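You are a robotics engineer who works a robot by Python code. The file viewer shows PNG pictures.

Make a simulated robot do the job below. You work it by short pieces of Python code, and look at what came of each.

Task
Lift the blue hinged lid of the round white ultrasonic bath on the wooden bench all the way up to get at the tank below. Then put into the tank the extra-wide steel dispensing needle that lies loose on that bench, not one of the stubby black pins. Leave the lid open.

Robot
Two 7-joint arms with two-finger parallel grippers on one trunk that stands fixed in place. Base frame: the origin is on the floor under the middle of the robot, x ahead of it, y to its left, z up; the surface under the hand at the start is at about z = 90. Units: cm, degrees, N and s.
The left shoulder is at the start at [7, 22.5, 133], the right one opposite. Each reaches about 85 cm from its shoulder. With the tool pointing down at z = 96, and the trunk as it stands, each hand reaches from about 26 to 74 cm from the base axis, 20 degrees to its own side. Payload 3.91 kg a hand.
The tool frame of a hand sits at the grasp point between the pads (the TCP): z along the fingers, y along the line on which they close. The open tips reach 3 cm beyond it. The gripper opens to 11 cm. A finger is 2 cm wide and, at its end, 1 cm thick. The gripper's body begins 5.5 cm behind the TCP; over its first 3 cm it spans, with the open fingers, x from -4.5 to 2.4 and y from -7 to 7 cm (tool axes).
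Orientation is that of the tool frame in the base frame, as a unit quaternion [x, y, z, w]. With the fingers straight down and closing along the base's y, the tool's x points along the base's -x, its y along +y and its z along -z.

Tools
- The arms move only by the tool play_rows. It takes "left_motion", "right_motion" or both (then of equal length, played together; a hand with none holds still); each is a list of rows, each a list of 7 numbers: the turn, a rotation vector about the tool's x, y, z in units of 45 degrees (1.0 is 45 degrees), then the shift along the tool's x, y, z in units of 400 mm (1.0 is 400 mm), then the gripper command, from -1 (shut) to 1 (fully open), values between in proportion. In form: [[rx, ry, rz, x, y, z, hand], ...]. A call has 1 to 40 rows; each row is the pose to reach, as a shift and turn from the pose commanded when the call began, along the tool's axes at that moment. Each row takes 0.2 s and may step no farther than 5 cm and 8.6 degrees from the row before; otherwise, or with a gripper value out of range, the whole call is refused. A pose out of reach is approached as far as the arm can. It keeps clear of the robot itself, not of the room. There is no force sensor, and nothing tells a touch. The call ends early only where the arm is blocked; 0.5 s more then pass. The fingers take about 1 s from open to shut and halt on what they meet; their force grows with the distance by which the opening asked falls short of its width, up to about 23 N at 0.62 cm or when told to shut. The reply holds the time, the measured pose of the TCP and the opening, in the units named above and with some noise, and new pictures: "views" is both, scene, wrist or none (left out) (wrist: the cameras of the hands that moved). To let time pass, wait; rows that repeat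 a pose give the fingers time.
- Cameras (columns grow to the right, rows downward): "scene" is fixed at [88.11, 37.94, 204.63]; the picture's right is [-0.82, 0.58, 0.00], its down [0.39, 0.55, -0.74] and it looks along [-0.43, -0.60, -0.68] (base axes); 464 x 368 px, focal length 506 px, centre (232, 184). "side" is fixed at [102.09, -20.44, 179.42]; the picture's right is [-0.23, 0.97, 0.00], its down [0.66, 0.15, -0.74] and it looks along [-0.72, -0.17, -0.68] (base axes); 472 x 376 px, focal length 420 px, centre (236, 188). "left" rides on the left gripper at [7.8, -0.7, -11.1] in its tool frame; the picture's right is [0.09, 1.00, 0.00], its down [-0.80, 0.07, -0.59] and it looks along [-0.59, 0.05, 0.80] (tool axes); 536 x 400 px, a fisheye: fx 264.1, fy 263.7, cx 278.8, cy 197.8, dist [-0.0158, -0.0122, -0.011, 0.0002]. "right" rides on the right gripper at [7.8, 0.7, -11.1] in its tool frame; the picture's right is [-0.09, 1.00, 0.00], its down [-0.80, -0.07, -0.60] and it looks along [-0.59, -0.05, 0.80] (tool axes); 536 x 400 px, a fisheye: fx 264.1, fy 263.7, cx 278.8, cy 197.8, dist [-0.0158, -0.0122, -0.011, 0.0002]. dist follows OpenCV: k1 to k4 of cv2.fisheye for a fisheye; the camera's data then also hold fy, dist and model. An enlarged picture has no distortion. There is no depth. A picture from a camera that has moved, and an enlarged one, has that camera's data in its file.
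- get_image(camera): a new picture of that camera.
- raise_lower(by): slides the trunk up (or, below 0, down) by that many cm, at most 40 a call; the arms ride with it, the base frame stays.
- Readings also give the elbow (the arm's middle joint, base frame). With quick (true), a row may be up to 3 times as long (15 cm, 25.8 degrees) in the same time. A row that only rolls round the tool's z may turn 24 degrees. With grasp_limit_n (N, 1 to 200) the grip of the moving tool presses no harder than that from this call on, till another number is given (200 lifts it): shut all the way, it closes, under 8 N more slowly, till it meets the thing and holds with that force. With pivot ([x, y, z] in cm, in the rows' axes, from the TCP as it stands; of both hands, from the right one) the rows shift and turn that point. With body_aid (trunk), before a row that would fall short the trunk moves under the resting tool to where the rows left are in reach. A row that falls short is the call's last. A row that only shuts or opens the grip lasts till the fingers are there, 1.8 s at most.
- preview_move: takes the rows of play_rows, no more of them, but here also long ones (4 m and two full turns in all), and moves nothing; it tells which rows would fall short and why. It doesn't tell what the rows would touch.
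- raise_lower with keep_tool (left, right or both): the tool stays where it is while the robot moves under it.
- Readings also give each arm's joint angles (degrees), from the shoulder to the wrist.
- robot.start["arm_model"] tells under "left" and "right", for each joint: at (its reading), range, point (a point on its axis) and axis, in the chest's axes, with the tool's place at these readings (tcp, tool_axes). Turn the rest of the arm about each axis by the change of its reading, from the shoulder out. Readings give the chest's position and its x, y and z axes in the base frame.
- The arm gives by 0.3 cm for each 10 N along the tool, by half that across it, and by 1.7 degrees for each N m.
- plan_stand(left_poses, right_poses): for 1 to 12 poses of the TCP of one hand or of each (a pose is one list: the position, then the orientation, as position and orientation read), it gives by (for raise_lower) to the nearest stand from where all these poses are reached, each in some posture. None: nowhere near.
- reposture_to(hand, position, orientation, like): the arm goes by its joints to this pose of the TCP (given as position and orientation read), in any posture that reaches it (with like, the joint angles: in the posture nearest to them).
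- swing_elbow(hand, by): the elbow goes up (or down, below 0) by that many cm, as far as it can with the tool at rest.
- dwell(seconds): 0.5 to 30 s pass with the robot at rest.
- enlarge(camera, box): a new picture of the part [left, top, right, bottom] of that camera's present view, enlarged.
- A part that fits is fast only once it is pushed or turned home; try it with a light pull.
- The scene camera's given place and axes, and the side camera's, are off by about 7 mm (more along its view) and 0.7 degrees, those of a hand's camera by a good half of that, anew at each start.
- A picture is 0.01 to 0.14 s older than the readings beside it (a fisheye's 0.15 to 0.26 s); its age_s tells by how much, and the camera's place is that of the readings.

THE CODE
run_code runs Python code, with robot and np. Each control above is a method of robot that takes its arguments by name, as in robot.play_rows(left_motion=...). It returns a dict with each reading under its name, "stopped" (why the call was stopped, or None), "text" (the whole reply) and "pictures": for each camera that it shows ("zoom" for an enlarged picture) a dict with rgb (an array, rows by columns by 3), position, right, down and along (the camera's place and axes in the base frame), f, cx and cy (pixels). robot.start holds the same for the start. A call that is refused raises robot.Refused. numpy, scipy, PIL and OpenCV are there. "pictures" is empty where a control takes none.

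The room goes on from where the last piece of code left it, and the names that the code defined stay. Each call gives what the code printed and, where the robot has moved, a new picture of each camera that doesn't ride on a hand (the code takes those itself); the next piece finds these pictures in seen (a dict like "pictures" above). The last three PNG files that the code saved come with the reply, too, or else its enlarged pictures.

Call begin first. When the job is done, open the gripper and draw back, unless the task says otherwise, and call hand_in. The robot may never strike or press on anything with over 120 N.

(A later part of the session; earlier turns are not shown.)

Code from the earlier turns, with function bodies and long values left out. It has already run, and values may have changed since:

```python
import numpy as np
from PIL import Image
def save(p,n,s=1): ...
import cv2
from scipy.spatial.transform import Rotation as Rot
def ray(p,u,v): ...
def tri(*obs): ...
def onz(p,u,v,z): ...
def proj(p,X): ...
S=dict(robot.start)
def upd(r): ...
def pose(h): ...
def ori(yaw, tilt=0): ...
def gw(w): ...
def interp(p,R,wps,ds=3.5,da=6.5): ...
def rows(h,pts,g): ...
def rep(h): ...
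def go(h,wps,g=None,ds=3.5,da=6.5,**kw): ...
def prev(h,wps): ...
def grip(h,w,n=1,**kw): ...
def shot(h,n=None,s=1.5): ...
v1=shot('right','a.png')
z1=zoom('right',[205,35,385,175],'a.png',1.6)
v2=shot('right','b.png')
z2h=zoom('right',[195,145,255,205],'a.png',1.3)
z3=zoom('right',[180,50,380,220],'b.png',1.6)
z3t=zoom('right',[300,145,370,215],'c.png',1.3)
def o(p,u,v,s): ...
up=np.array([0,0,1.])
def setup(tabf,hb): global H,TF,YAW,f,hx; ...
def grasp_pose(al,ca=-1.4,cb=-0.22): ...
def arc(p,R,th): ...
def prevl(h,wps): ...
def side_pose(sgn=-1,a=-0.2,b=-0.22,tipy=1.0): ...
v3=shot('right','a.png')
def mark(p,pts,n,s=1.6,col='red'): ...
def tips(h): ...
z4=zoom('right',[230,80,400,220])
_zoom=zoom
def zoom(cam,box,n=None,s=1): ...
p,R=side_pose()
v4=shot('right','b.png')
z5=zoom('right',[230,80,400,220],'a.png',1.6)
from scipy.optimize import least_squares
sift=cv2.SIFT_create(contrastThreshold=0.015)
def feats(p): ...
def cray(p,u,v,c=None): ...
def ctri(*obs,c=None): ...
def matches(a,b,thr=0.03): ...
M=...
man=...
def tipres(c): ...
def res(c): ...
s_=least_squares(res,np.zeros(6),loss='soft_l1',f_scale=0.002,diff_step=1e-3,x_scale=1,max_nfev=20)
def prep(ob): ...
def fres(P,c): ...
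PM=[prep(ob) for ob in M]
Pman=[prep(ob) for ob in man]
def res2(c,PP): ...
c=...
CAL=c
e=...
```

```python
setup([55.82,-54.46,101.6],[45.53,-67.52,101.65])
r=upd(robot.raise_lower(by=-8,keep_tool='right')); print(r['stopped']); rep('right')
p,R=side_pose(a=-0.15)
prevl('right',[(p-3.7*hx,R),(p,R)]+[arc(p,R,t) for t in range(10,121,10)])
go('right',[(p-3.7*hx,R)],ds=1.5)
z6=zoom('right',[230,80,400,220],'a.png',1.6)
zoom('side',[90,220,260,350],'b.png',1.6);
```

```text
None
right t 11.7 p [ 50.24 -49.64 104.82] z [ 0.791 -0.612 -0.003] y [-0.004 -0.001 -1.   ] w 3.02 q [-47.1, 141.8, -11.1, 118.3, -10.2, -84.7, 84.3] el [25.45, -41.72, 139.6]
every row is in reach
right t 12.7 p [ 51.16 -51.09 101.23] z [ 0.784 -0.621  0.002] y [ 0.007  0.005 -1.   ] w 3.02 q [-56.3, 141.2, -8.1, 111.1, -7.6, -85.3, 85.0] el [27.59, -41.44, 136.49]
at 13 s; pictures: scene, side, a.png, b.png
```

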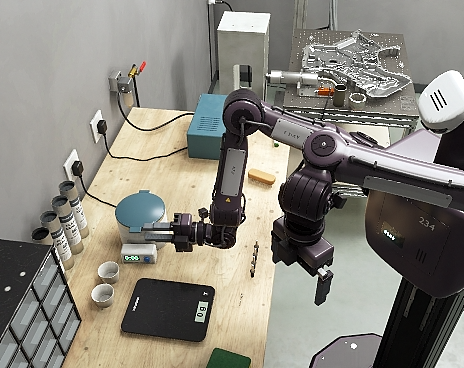

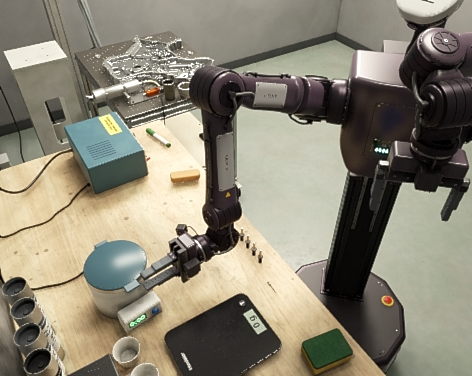

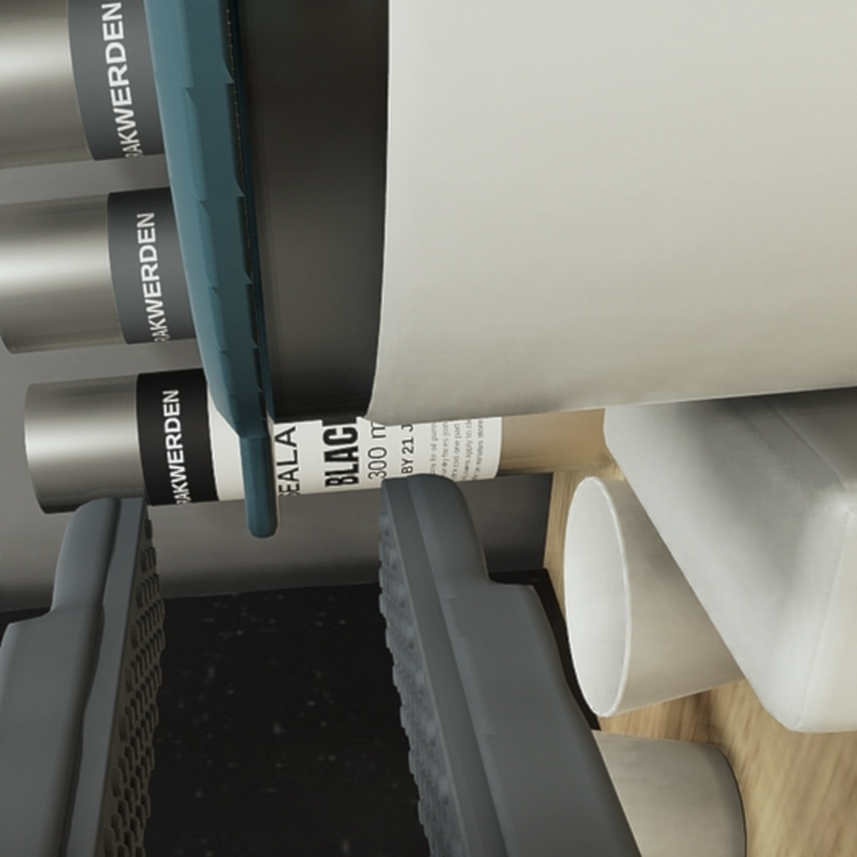

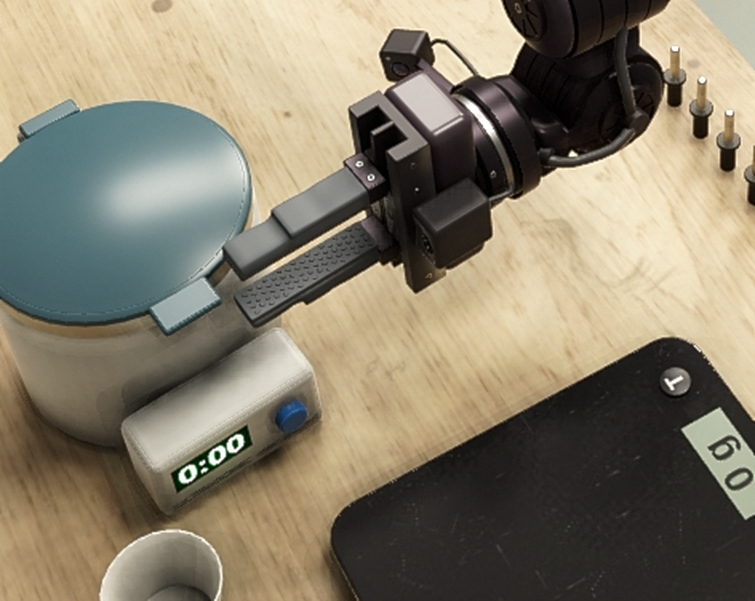

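```python
pG,RG=side_pose(a=-0.1,tipy=1.2)
go('right',[(pG,RG)],ds=1.0)
grip('right',0.9,grasp_limit_n=4)
z7=zoom('right',[230,80,400,220],'a.png',1.6)
zoom('side',[75,230,185,340],'b.png',1.6);
```

```text
right t 14.0 p [ 54.34 -53.31 101.46] z [ 0.784 -0.621  0.001] y [ 0.001 -0.001 -1.   ] w 3.02 q [-57.6, 141.4, -7.9, 104.1, -3.8, -79.3, 81.3] el [27.83, -41.54, 135.67]
right t 16.5 p [ 54.36 -53.32 101.48] z [ 0.785 -0.62  -0.004] y [-0.003  0.003 -1.   ] w 0.79 q [-57.4, 141.3, -7.9, 104.2, -3.8, -79.1, 81.2] el [27.29, -41.6, 135.86]
at 17 s; pictures: scene, side, a.png, b.png
```

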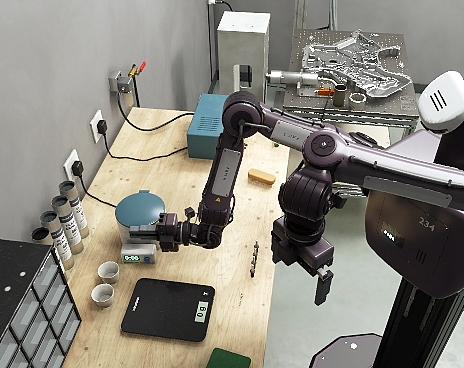

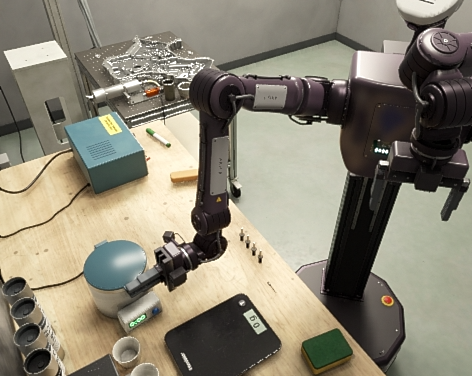

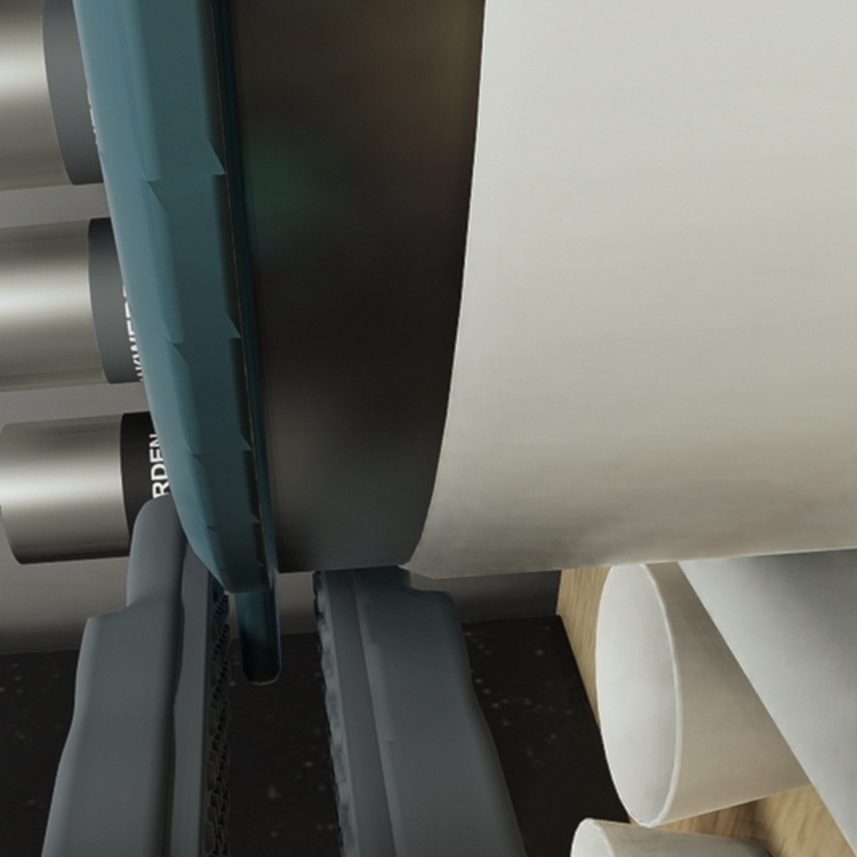

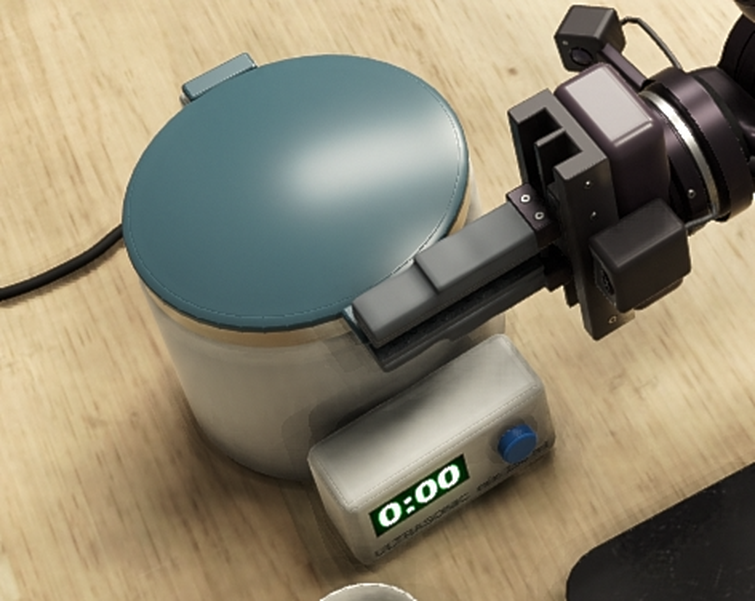

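```python
TH=0
def swing(t1,step=2.5):
    global TH
    n=int(np.ceil(abs(t1-TH)/step))
    go('right',[arc(pG,RG,t) for t in np.linspace(TH,t1,n+1)[1:]]); TH=t1
swing(35)
zoom('right',[230,80,400,220],'a.png',1.3)
zoom('side',[60,190,200,340],'b.png',1.6);
```

```text
right t 19.8 p [ 52.51 -55.8  110.64] z [ 0.784 -0.62  -0.   ] y [ 0.355  0.449 -0.82 ] w 0.8 q [-32.3, 136.4, -25.5, 113.4, 23.8, -69.6, 85.1] el [20.07, -43.86, 141.92]
at 20 s; pictures: scene, side, a.png, b.png
```

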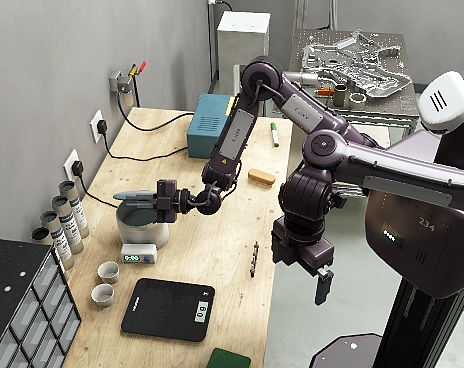

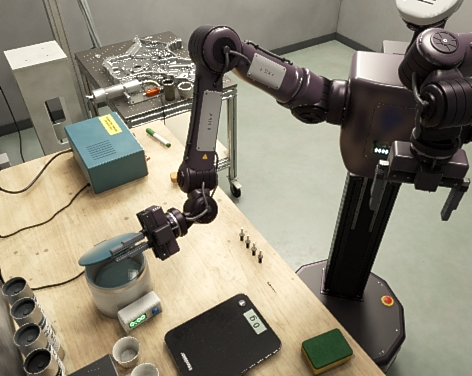

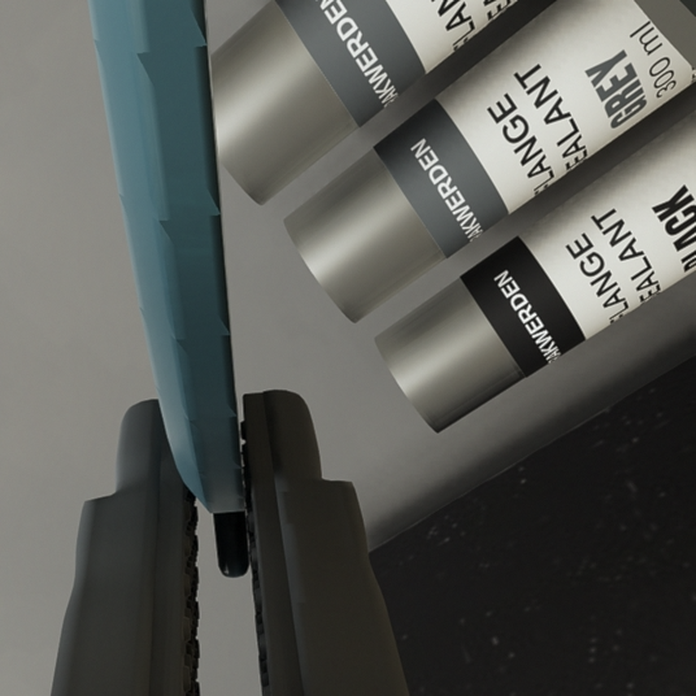

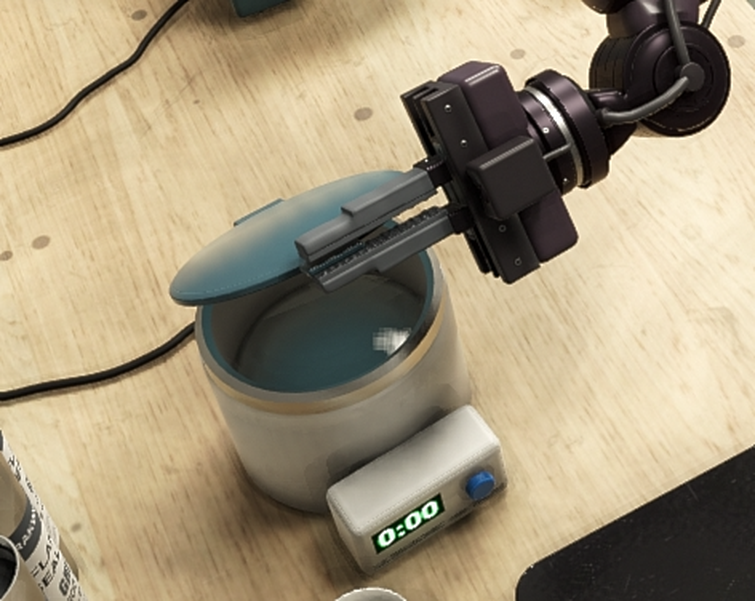

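```python
def intool(p,u,v,s,zt=0.3):
    o_,d=cray(*o(p,u,v,s)); P,R=p['pose']; o_=R.inv().apply(o_-P); d=R.inv().apply(d)
    X=o_+d*(zt-o_[2])/d[2]; return X.round(2),(P+R.apply(X)).round(2)
z8=zoom('right',[230,80,400,220])
print(intool(z7,262,683,1.6)); print(intool(z8,233,577,1.3)); print(arc(pG,RG,35)[0])
pG0=pG.copy(); pG=pG0+0.35*f
swing(62)
z9=zoom('right',[230,80,400,220],'a.png',1.3)
zoom('side',[60,190,200,340],'b.png',1.6);
```

```text
(array([ 0.12, -0.14,  0.3 ]), array([ 54.52, -53.6 , 101.62]))
(array([-0.43,  0.14,  0.3 ]), array([ 53.01, -55.65, 110.77]))
[ 52.4389252  -55.84277427 110.48418826]
right t 22.5 p [ 48.97 -60.38 115.57] z [ 0.787 -0.616  0.002] y [ 0.545  0.695 -0.469] w 0.79 q [-10.0, 130.3, -43.0, 115.6, 35.5, -56.9, 94.3] el [11.52, -45.96, 142.57]
at 22 s; pictures: scene, side, a.png, b.png
```

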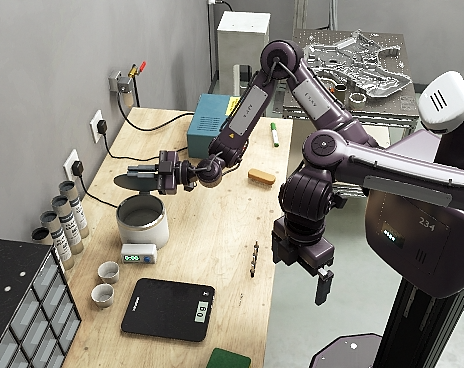

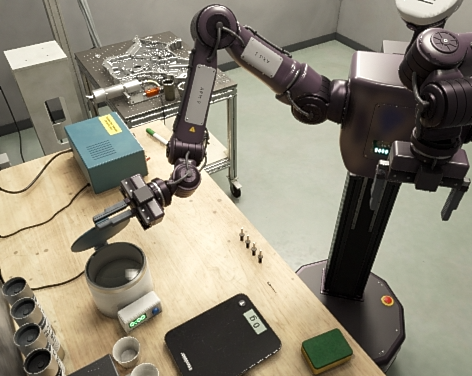

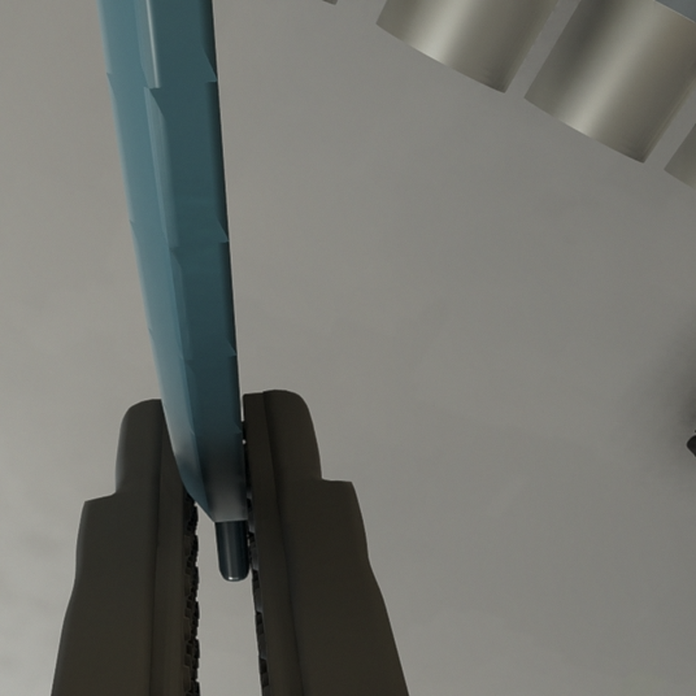

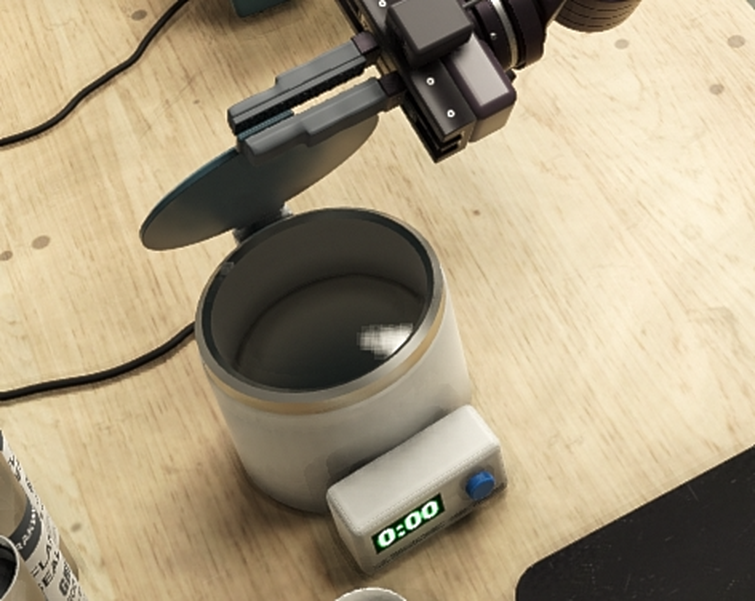

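```python
T=[intool(z7,262,683,1.6)[1],intool(z8,233,577,1.3)[1],intool(z9,234,581,1.3)[1]]
print(intool(z9,234,581,1.3))
ab=lambda X:np.array([(X-TF)@f,X[2]])
P2=np.array([ab(x) for x in T]); print(P2, ab(H))
A=np.c_[2*P2,np.ones(3)]; s=np.linalg.solve(A,(P2**2).sum(1)); print(s[:2],np.sqrt(s[2]+s[:2]@s[:2]))
for a in(-16.1,-16.4,-16.7):
  for b in (101.3,101.6,101.9,102.2):
    print(a,b,np.linalg.norm(P2-[a,b],axis=1).round(2))
```

```text
(array([-0.54,  0.13,  0.3 ]), array([ 49.43, -60.27, 115.98]))
[[ -0.12903329 101.62      ]
 [ -2.6737871  110.77      ]
 [ -8.51832052 115.98      ]] [-16.07671645 101.05      ]
[-15.48917785 102.2769781 ] 15.374188143564815
-16.1 101.3 [15.97 16.43 16.52]
-16.1 101.6 [15.97 16.26 16.26]
-16.1 101.9 [15.97 16.09 15.99]
-16.1 102.2 [15.98 15.93 15.73]
-16.4 101.3 [16.27 16.68 16.66]
-16.4 101.6 [16.27 16.51 16.4 ]
-16.4 101.9 [16.27 16.34 16.14]
-16.4 102.2 [16.28 16.18 15.87]
-16.7 101.3 [16.57 16.92 16.81]
-16.7 101.6 [16.57 16.76 16.54]
-16.7 101.9 [16.57 16.6  16.28]
-16.7 102.2 [16.58 16.44 16.03]
at 22 s; pictures: none, as the robot has not moved
```

```python
H=TF-16.0*f; H[2]=101.9
pG=pG0.copy()
print(arc(pG,RG,62)[0],pose('right')[0])
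TH=61
swing(85)
z10=zoom('right',[230,80,400,220],'a.png',1.3)
d85=zoom('side',[60,190,200,340],'b.png',1.6);
s85=zoom('scene',[90,150,200,275],'c.png',1.6);
```

```text
[ 49.40786129 -59.68978056 115.69474151] [ 48.97 -60.38 115.57]
right t 24.9 p [ 45.77 -64.38 117.62] z [ 0.786 -0.618 -0.   ] y [ 0.616  0.783 -0.09 ] w 0.79 q [4.4, 129.3, -55.9, 114.7, 36.8, -47.4, 113.3] el [6.97, -46.79, 142.75]
at 25 s; pictures: scene, side, a.png, b.png, c.png
```

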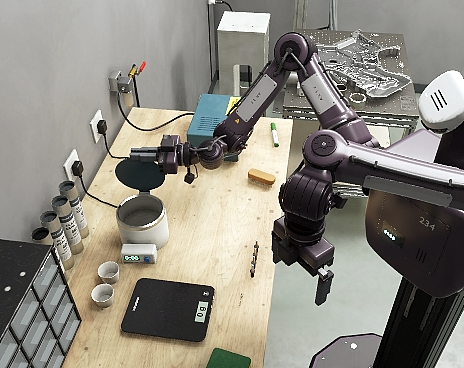

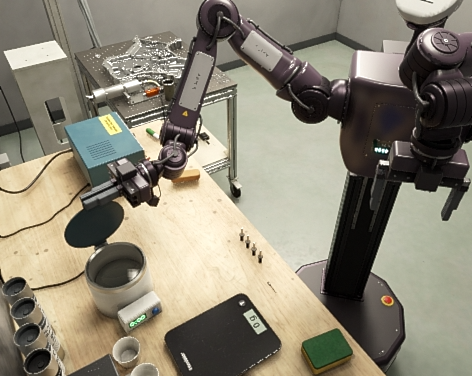

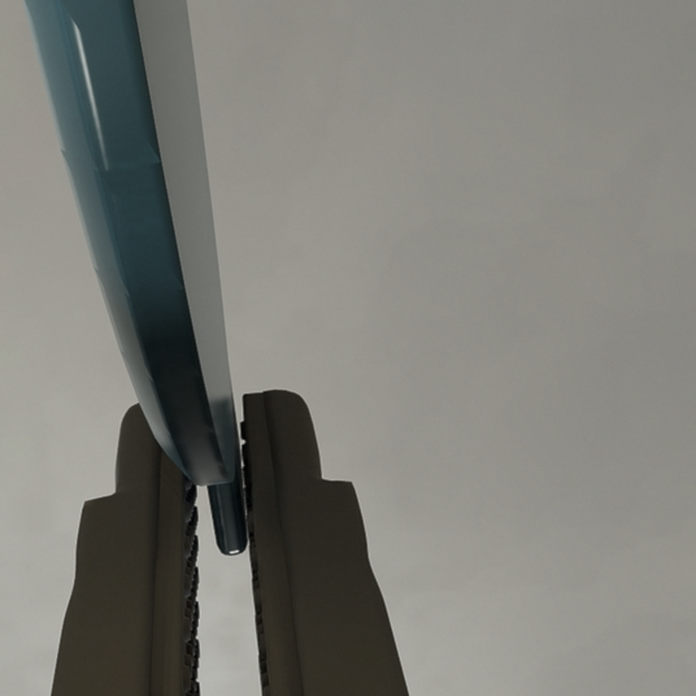

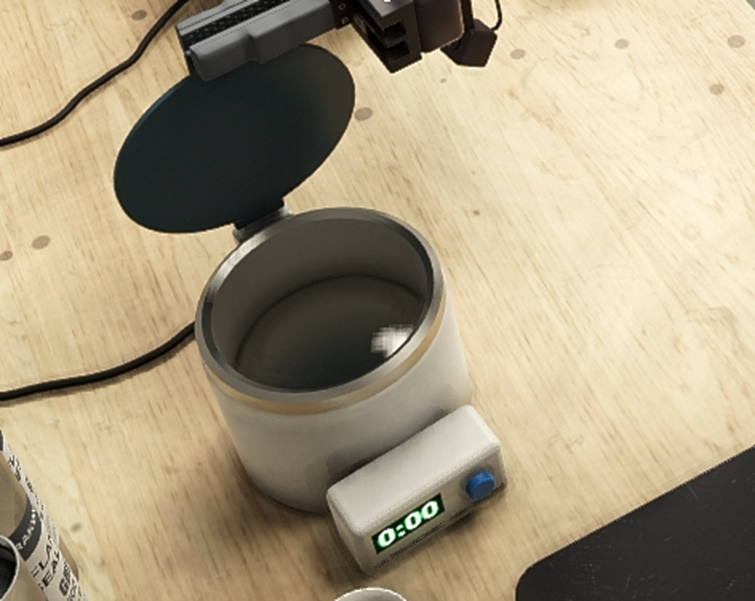

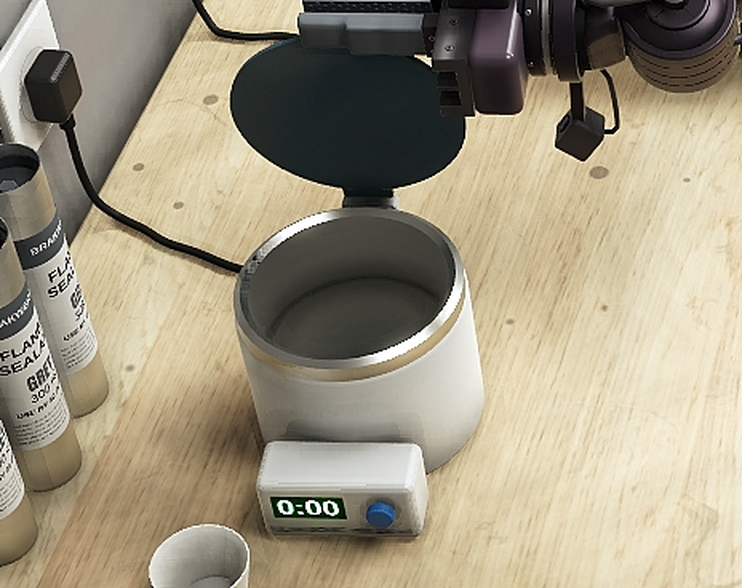

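```python
def shift(ref,cur,box):
    l,t,r_,b=box
    g=lambda p:cv2.cvtColor(p['rgb'],cv2.COLOR_RGB2GRAY).astype(np.float32)
    m=cv2.matchTemplate(g(cur)[t-15:b+15,l-15:r_+15],g(ref)[t:b,l:r_],cv2.TM_CCOEFF_NORMED)
    y,x=np.unravel_index(m.argmax(),m.shape)
    def sub(a,b,c): return 0.5*(a-c)/(a-2*b+c)
    try: return round(float(x-15+sub(*m[y,x-1:x+2])),2),round(float(y-15+sub(*m[y-1:y+2,x])),2),round(float(m.max()),2)
    except: return x-15,y-15,0
def bath():
    d=zoom('side',[60,190,200,340])
    return shift(d85,d,(225,275,315,335)),shift(d85,d,(120,215,270,262)),d
print(bath()[:2])
ims=[]
for t in (88,91,93,95,97):
    swing(t,1.5); a,b,d=bath(); print(t,a,b)
    z=zoom('right',[230,80,400,220]); ims.append(z['rgb'][250:480,110:260])
    if max(abs(a[0]),abs(a[1]),abs(b[0]),abs(b[1]))>0.8: break
Image.fromarray(np.hstack(ims)).resize((int(150*len(ims)*1.6),int(230*1.6))).save('a.png'); save(d,'b.png',1.6)
```

```text
((-0.0, -0.01, 1.0), (-0.01, 0.02, 1.0))
right t 25.7 p [ 45.13 -65.03 117.99] z [ 0.786 -0.618 -0.002] y [ 0.617  0.786 -0.037] w 0.79 q [5.1, 130.2, -57.5, 114.6, 37.4, -46.2, 116.9] el [6.52, -46.46, 143.38]
88 (-0.0, -0.01, 1.0) (0.01, 0.01, 1.0)
right t 26.4 p [ 44.69 -65.75 117.79] z [ 0.781 -0.625  0.003] y [0.625 0.781 0.016] w 0.79 q [6.1, 129.4, -59.0, 113.7, 38.3, -45.5, 119.0] el [6.11, -46.96, 142.61]
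91 (-0.0, -0.01, 1.0) (0.04, -0.05, 1.0)
right t 27.2 p [ 44.4  -66.12 117.69] z [ 0.789 -0.614 -0.002] y [0.613 0.788 0.055] w 0.79 q [7.2, 129.5, -60.5, 113.3, 38.7, -43.8, 121.2] el [5.61, -46.66, 142.85]
93 (-0.0, -0.01, 1.0) (0.01, -0.07, 0.99)
right t 27.9 p [ 43.89 -66.5  117.77] z [ 0.783 -0.622  0.002] y [0.619 0.78  0.089] w 0.79 q [8.0, 129.2, -61.7, 112.9, 39.4, -43.4, 122.6] el [5.31, -46.81, 142.59]
95 (-0.0, -0.01, 1.0) (0.02, -0.04, 0.99)
right t 28.9 p [ 43.61 -67.22 117.77] z [ 0.784 -0.621 -0.004] y [0.617 0.778 0.118] w 0.79 q [9.0, 129.4, -62.7, 112.5, 38.9, -42.3, 124.7] el [5.14, -46.82, 142.43]
97 (0.01, 0.0, 1.0) (0.02, -0.02, 0.99)
at 29 s; pictures: scene, side, a.png, b.png
```

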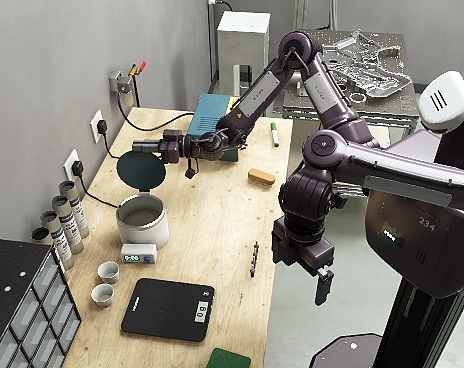

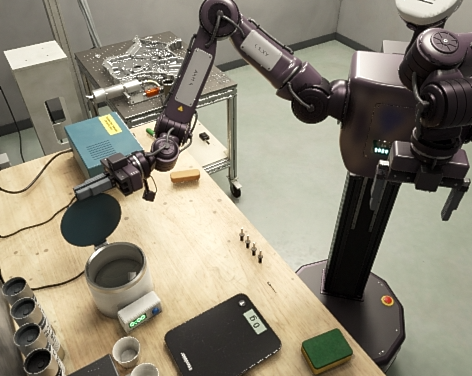

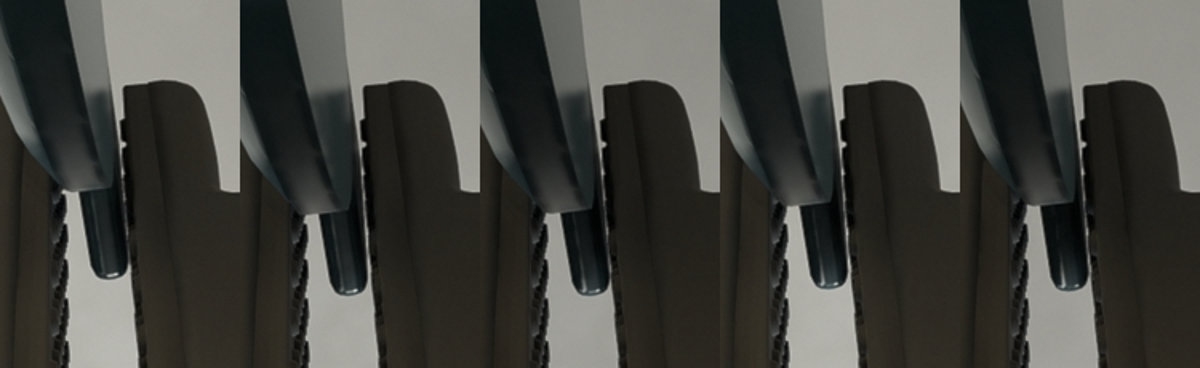

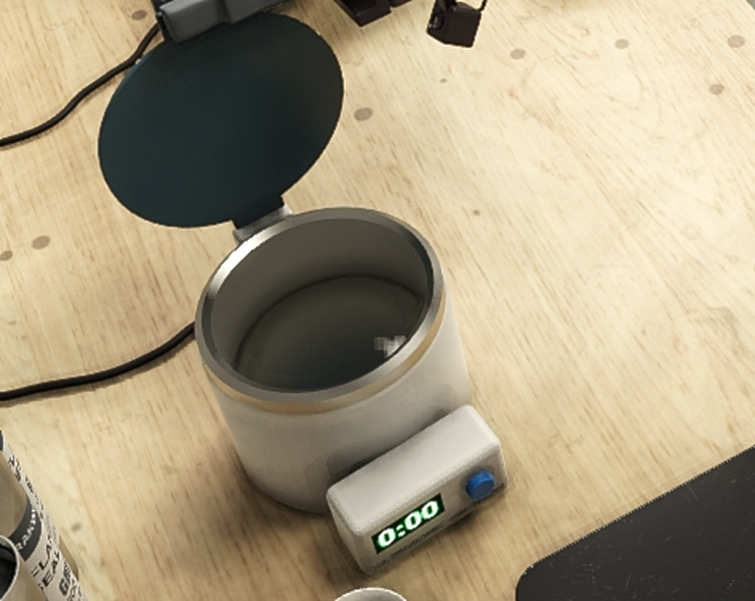

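```python
pG=pG0+0.15*f
def steps(ts):
    ims=[]
    for t in ts:
        swing(t,1.5); a,b,d=bath(); tp,tR=arc(pG,RG,t); lag=tR.inv().apply(pose('right')[0]-tp).round(2)
        print('  ->',t,a,b,'lag',lag,(tR.inv()*pose('right')[1]).as_rotvec(degrees=True).round(2))
        z=zoom('right',[230,80,400,220]); ims.append(z['rgb'][0:480,60:260])
        if max(abs(a[0]),abs(a[1]),abs(b[0]),abs(b[1]))>0.6 or S['right_grip_width']>0.9 or lag[1]>0.35: break
    Image.fromarray(np.hstack(ims)).save('a.png'); save(d,'b.png',1.6)
steps((99,101,103,105,107))
```

```text
right t 30.1 p [ 43.17 -67.24 117.8 ] z [ 0.79  -0.613  0.009] y [0.604 0.781 0.161] w 0.79 q [9.7, 128.9, -64.1, 112.3, 41.2, -41.8, 125.5] el [5.08, -47.12, 142.62]
  -> 99 (-0.0, -0.01, 1.0) (0.02, -0.03, 0.98) lag [ 0.05  0.12 -0.23] [-0.5  -0.44  0.27]
right t 30.8 p [ 43.03 -67.88 117.85] z [ 0.784 -0.621 -0.003] y [0.611 0.77  0.185] w 0.79 q [9.7, 129.6, -64.5, 111.7, 39.9, -40.9, 128.8] el [5.03, -46.67, 142.71]
  -> 101 (0.0, 0.0, 1.0) (0.01, -0.04, 0.97) lag [-0.08  0.11  0.06] [ 0.2   0.16 -0.32]
right t 31.5 p [ 42.6  -68.54 117.58] z [ 0.785 -0.62  -0.001] y [0.603 0.763 0.23 ] w 0.79 q [10.4, 128.8, -65.6, 110.9, 40.7, -40.1, 130.6] el [4.79, -46.96, 142.37]
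  -> 103 (-0.0, -0.01, 1.0) (0.05, -0.02, 0.96) lag [ 0.04 -0.15  0.13] [0.09 0.05 0.3 ]
right t 32.3 p [ 42.32 -68.8  117.49] z [ 0.784 -0.621 -0.002] y [0.6   0.758 0.256] w 0.79 q [11.1, 128.7, -66.6, 110.6, 41.2, -39.5, 131.9] el [4.26, -47.44, 142.05]
  -> 105 (-0.0, -0.01, 1.0) (0.06, 0.02, 0.95) lag [0.05 0.02 0.07] [ 0.14  0.06 -0.15]
right t 33.0 p [ 41.75 -69.24 117.38] z [ 0.787 -0.617  0.002] y [0.589 0.753 0.294] w 0.79 q [11.9, 128.4, -68.2, 110.3, 42.5, -38.8, 133.4] el [4.23, -47.09, 142.16]
  -> 107 (-0.0, -0.0, 1.0) (0.05, 0.03, 0.95) lag [-0.02 -0.12 -0.1 ] [-0.18 -0.08  0.08]
at 33 s; pictures: scene, side, a.png, b.png
```

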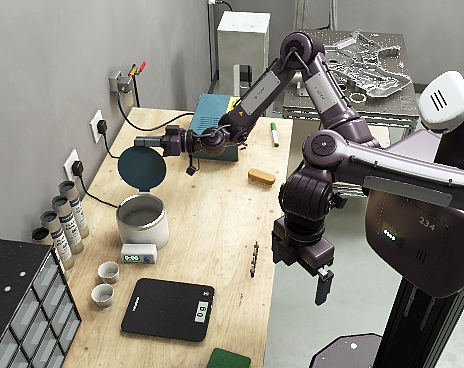

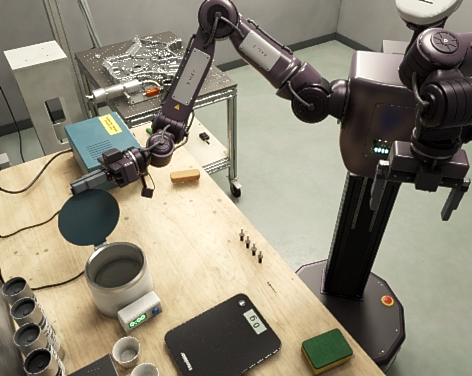

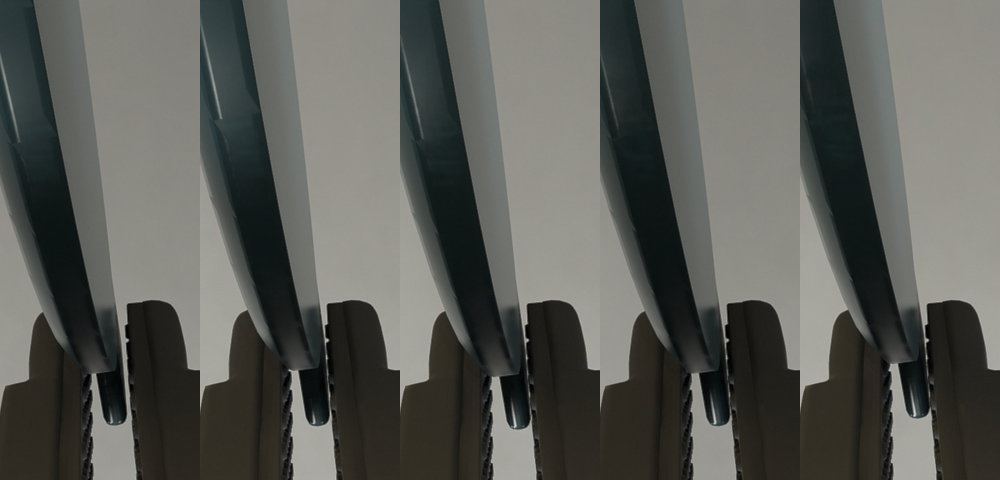

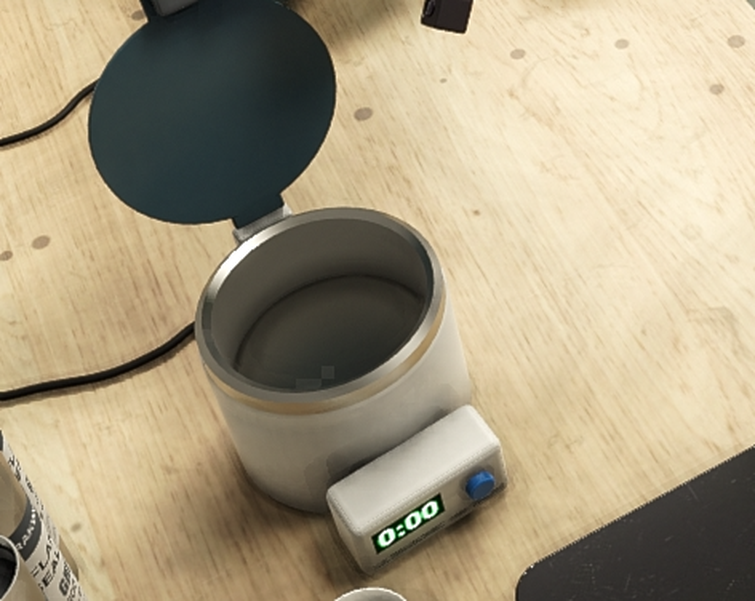

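```python
steps((109,110.5,112,113.5))
```

```text
right t 33.7 p [ 41.71 -69.42 117.35] z [ 0.785 -0.619 -0.002] y [0.586 0.742 0.326] w 0.79 q [12.6, 128.2, -68.7, 109.9, 42.0, -38.1, 135.4] el [4.1, -47.24, 142.02]
  -> 109 (-0.0, -0.01, 1.0) (0.04, 0.04, 0.94) lag [-0.02  0.27 -0.02] [0.06 0.11 0.01]
right t 34.2 p [ 41.31 -69.73 117.19] z [ 0.788 -0.615  0.006] y [0.574 0.739 0.352] w 0.87 q [13.0, 127.5, -69.9, 109.0, 43.5, -37.4, 136.2] el [4.02, -47.55, 141.58]
  -> 110.5 (-0.12, -0.95, 0.99) (-0.56, -0.89, 0.94) lag [-0.01  0.18 -0.15] [-0.36 -0.21  0.11]
at 34 s; pictures: scene, side, a.png, b.png
```

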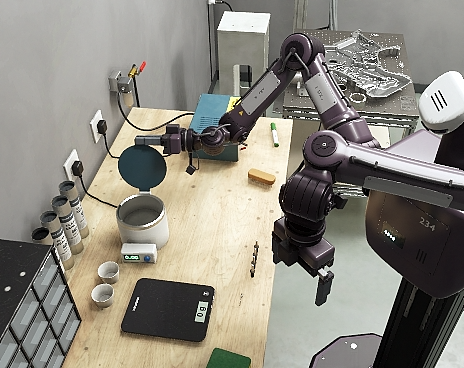

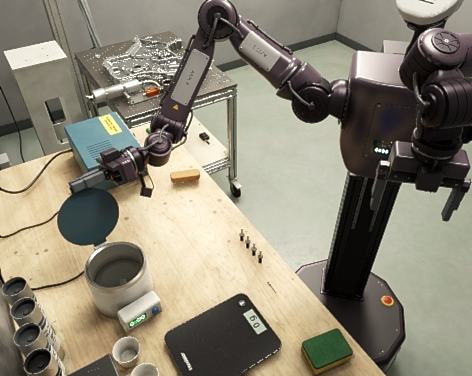

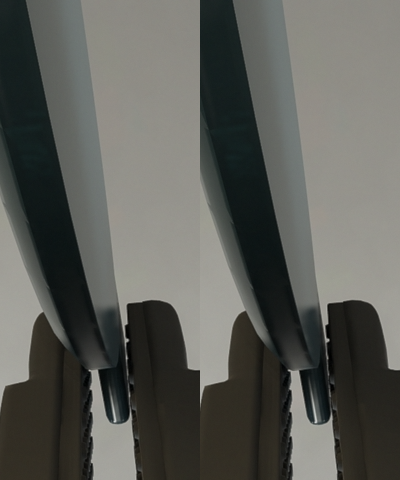

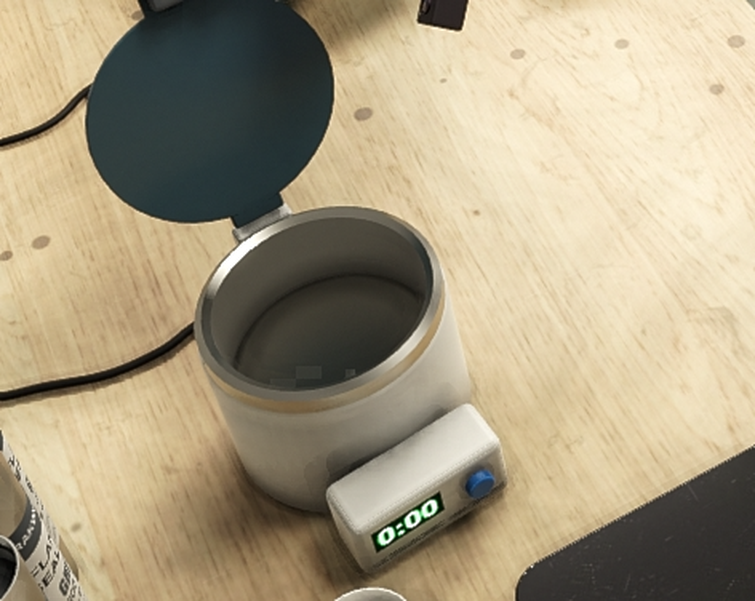

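```python
grip('right',2.6,n=1)
print(bath()[:2])
p,R=pose('right')
go('right',[(p-2*hx+0.6*up,R),(p-6*hx+2*up,R)],ds=1.0)
a,b,dopen=bath(); print(a,b); save(dopen,'b.png',1.6)
shot('right','a.png');
```

```text
right t 35.3 p [ 41.09 -69.89 117.15] z [ 0.785 -0.619  0.001] y [0.58  0.736 0.351] w 2.57 q [13.0, 127.6, -70.0, 109.0, 43.4, -37.4, 136.3] el [4.02, -47.55, 141.58]
((0.06, -0.13, 0.99), (-0.05, -0.02, 0.92))
right t 37.4 p [ 36.65 -66.26 119.17] z [ 0.785 -0.619  0.001] y [0.58  0.736 0.351] w 2.57 q [14.5, 137.6, -77.9, 120.8, 51.9, -37.7, 133.6] el [2.41, -43.98, 145.31]
(0.06, -0.13, 0.99) (-0.12, -0.03, 0.96)
at 37 s; pictures: scene, side, b.png, a.png
```

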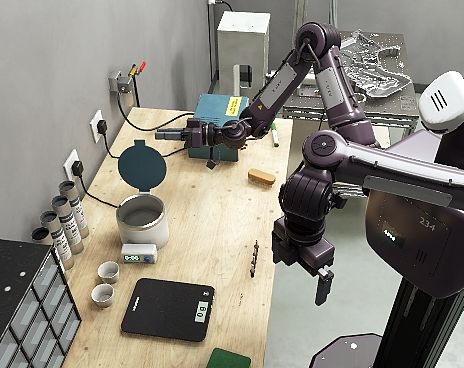

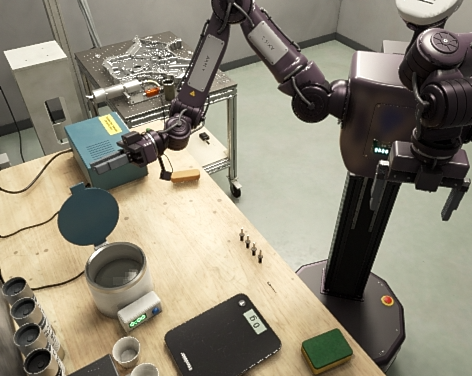

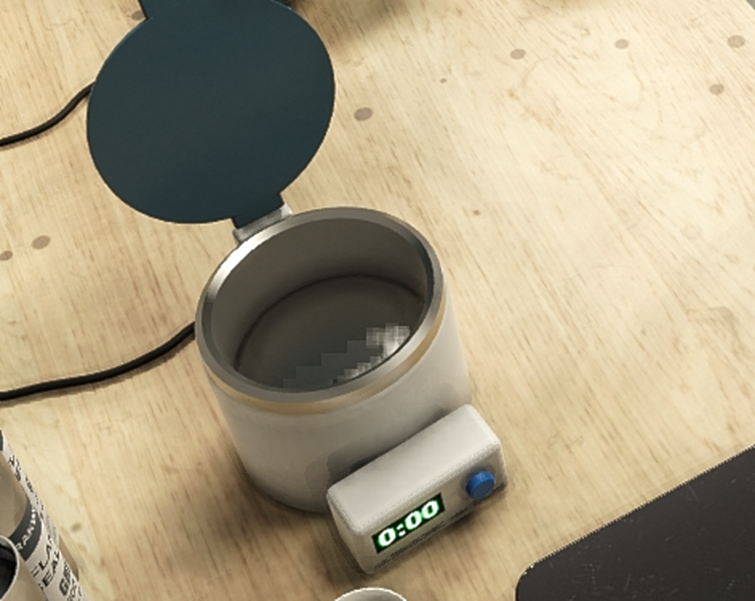

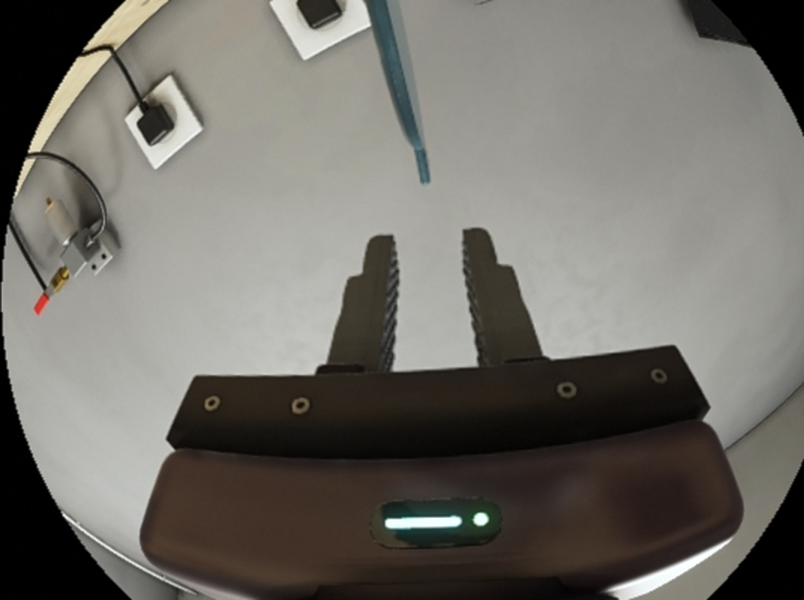

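```python
wps=[([35,-58,122],ori(-38,65)),([37,-42,118],ori(0,15)),([40.6,-25.3,104],ori(44,0))]
prev('right',wps)
go('right',wps,g=gw(3))
n1=shot('right','a.png')
```

```text
every row is in reach
right t 43.1 p [ 40.38 -25.31 103.72] z [ 0.001 -0.004 -1.   ] y [-0.694  0.72  -0.004] w 2.99 q [-32.4, 135.1, 30.2, 124.8, -58.8, 23.0, 111.8] el [20.16, -43.06, 142.83]
at 43 s; pictures: scene, side, a.png
```

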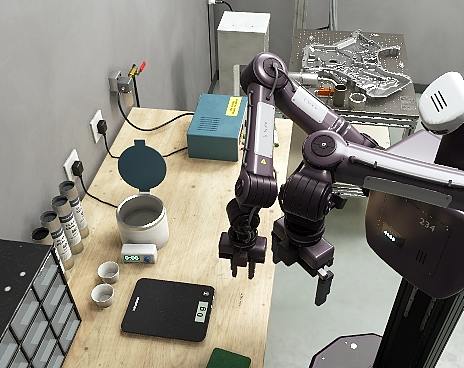

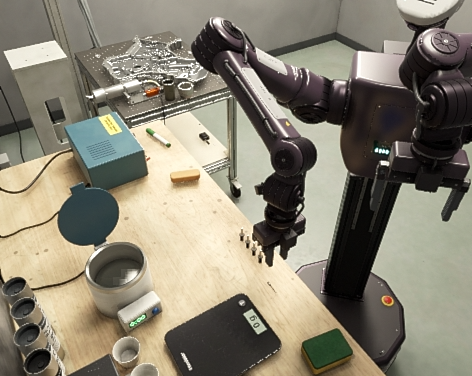

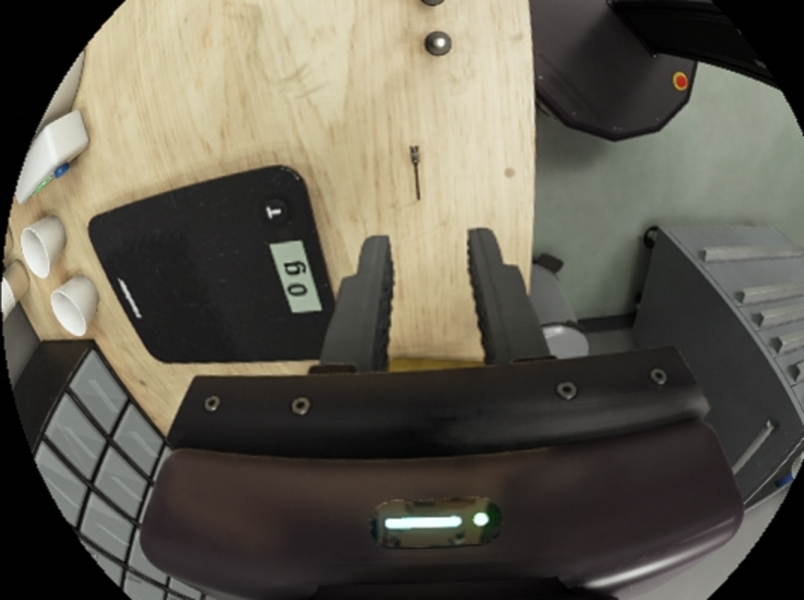

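```python
def cproj(p,X):
    # where a true point X shows up in picture p, with the mount correction
    R=p['pose'][1]; o_=np.array(p['position'])+R.apply(CAL[:3])
    d=R.apply(Rot.from_rotvec(np.radians(CAL[3:])).inv().apply(R.inv().apply(np.array(X)-o_)))
    return proj(p,np.array(p['position'])+d)
def zat(X,hw,n=None,s=1):
    v=shot('right'); u,w=cproj(v,X)
    return zoom('right',[int(u-hw),int(w-hw),int(u+hw),int(w+hw)],n,s),v
N0=np.array([40.6,-25.3,90.2])
na,va=zat(N0,40,'a.png')
go('right',[([44,-29,99],ori(44,0))])
nb,vb=zat(N0,45,'b.png')
go('right',[([37.3,-22,99],ori(44,0))])
nc,vc=zat(N0,45,'c.png')
```

```text
right t 44.0 p [ 44.08 -29.16  98.92] z [-0.003  0.003 -1.   ] y [-0.695  0.719  0.004] w 2.99 q [-40.8, 135.6, 25.5, 115.1, -53.7, 19.4, 103.7] el [22.5, -43.11, 140.83]
right t 45.1 p [ 37.25 -21.91  98.99] z [ 0.002 -0.004 -1.   ] y [-0.695  0.719 -0.004] w 2.99 q [-43.1, 135.1, 36.0, 130.7, -57.4, 13.0, 120.3] el [23.5, -42.66, 140.42]
at 45 s; pictures: scene, side, a.png, b.png, c.png
```

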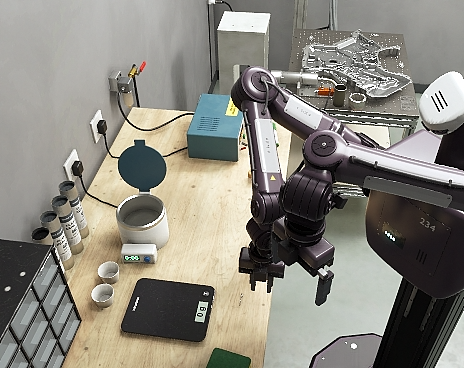

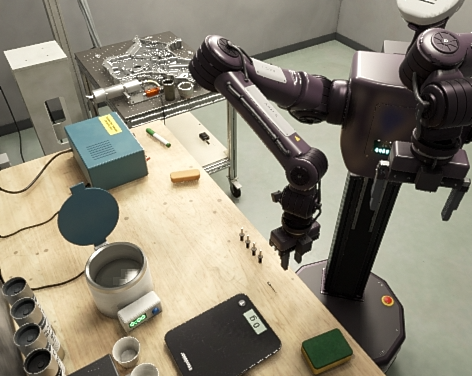

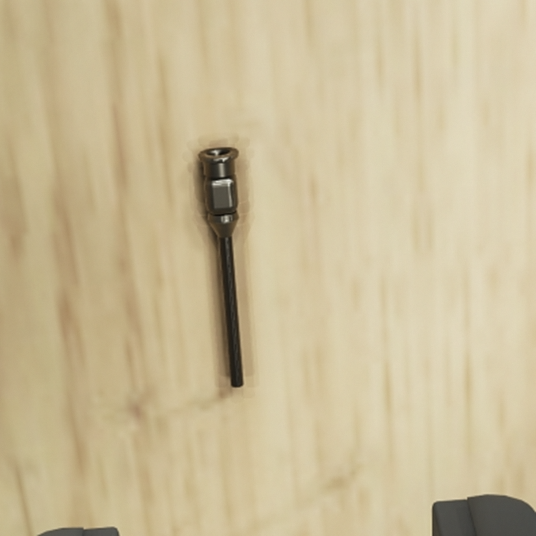

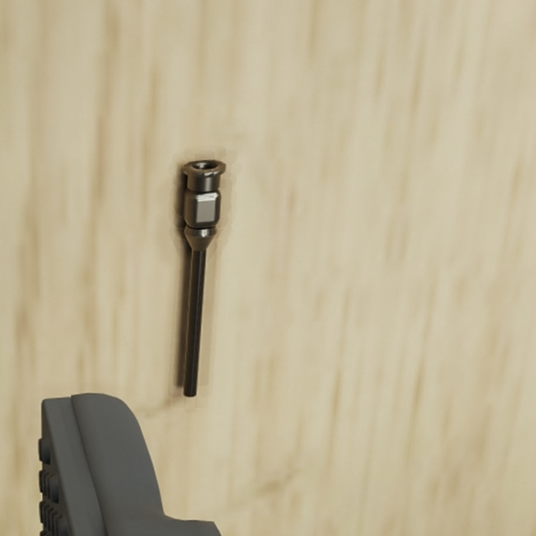

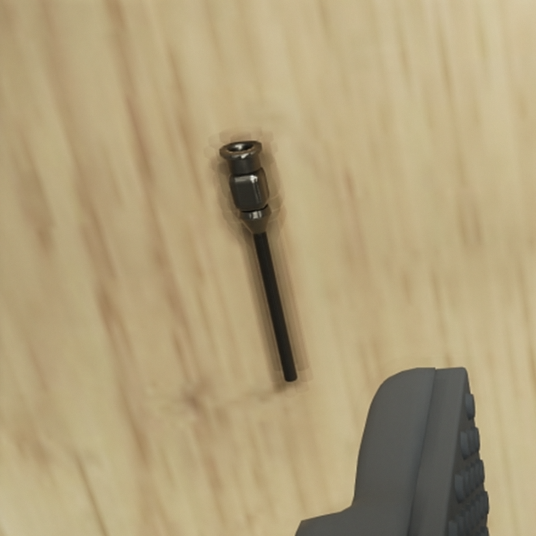

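```python
hub,e=ctri((na,218,154),(nb,204,165),(nc,240,148)); print(hub.round(2),np.abs(e).max())
tip,e=ctri((na,237,384),(nb,190,394),(nc,291,379)); print(tip.round(2),np.abs(e).max())
print(np.linalg.norm(tip-hub),np.degrees(np.arctan2(*(tip-hub)[1::-1])))
Z=[]
for a,b in((vb,vc),(va,vb),(va,vc)):
    ka,da=feats(a);kb,db_=feats(b)
    for m,n in cv2.BFMatcher().knnMatch(da,db_,k=2):
        if m.distance<0.7*n.distance:
            try: x,e=ctri((a,*ka[m.queryIdx].pt),(b,*kb[m.trainIdx].pt))
            except Exception: continue
            if np.abs(e).max()<0.005 and abs(x[2]-90)<0.9 and np.linalg.norm(x-N0)<12: Z.append(x)
Z=np.array(Z); print(len(Z),np.percentile(Z[:,2],[10,25,50,75,90]))
print('hub width',np.linalg.norm(onz(nb,185,207,90.3)-onz(nb,221,207,90.3)),'cannula',np.linalg.norm(onz(nb,187,330,90.3)-onz(nb,201,330,90.3)))
```

```text
[ 39.64 -27.    89.37] 0.002742243712788805
[ 42.39 -24.4   89.43] 0.0038192389398318347
3.7872955795631897 43.35530202534889
41 [89.43698476 89.52518146 89.63807015 89.77219832 89.9760264 ]
hub width 0.5403702434442481 cannula 0.22022715545545132
at 45 s; pictures: none, as the robot has not moved
```

```python
nd=np.array([np.cos(np.radians(43.5)),np.sin(np.radians(43.5)),0])
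gp=hub+0.7*nd
RN=ori(43.5,0)
go('right',[([gp[0],gp[1],98],RN),([gp[0],gp[1],94.5],RN)],g=gw(2.4),ds=2)
ps=[]
for i in range(4): upd(robot.dwell(seconds=0.5)); ps.append(pose('right')[0])
print(np.array(ps))
w1=zoom('right',[230,110,340,220],'a.png',1.4)
sd=zoom('side',[245,255,305,305],'b.png',1.8)
sc=zoom('scene',[212,270,275,320],'c.png',1.8)
```

```text
right t 46.7 p [ 40.01 -26.49  94.59] z [ 0.  0. -1.] y [-0.689  0.725  0.   ] w 2.36 q [-48.5, 132.7, 29.1, 121.7, -53.0, 9.2, 109.1] el [24.09, -44.02, 137.89]
[[ 40.05 -26.49  94.59]
 [ 40.05 -26.49  94.6 ]
 [ 40.05 -26.49  94.6 ]
 [ 40.04 -26.49  94.6 ]]
at 49 s; pictures: scene, side, a.png, b.png, c.png
```

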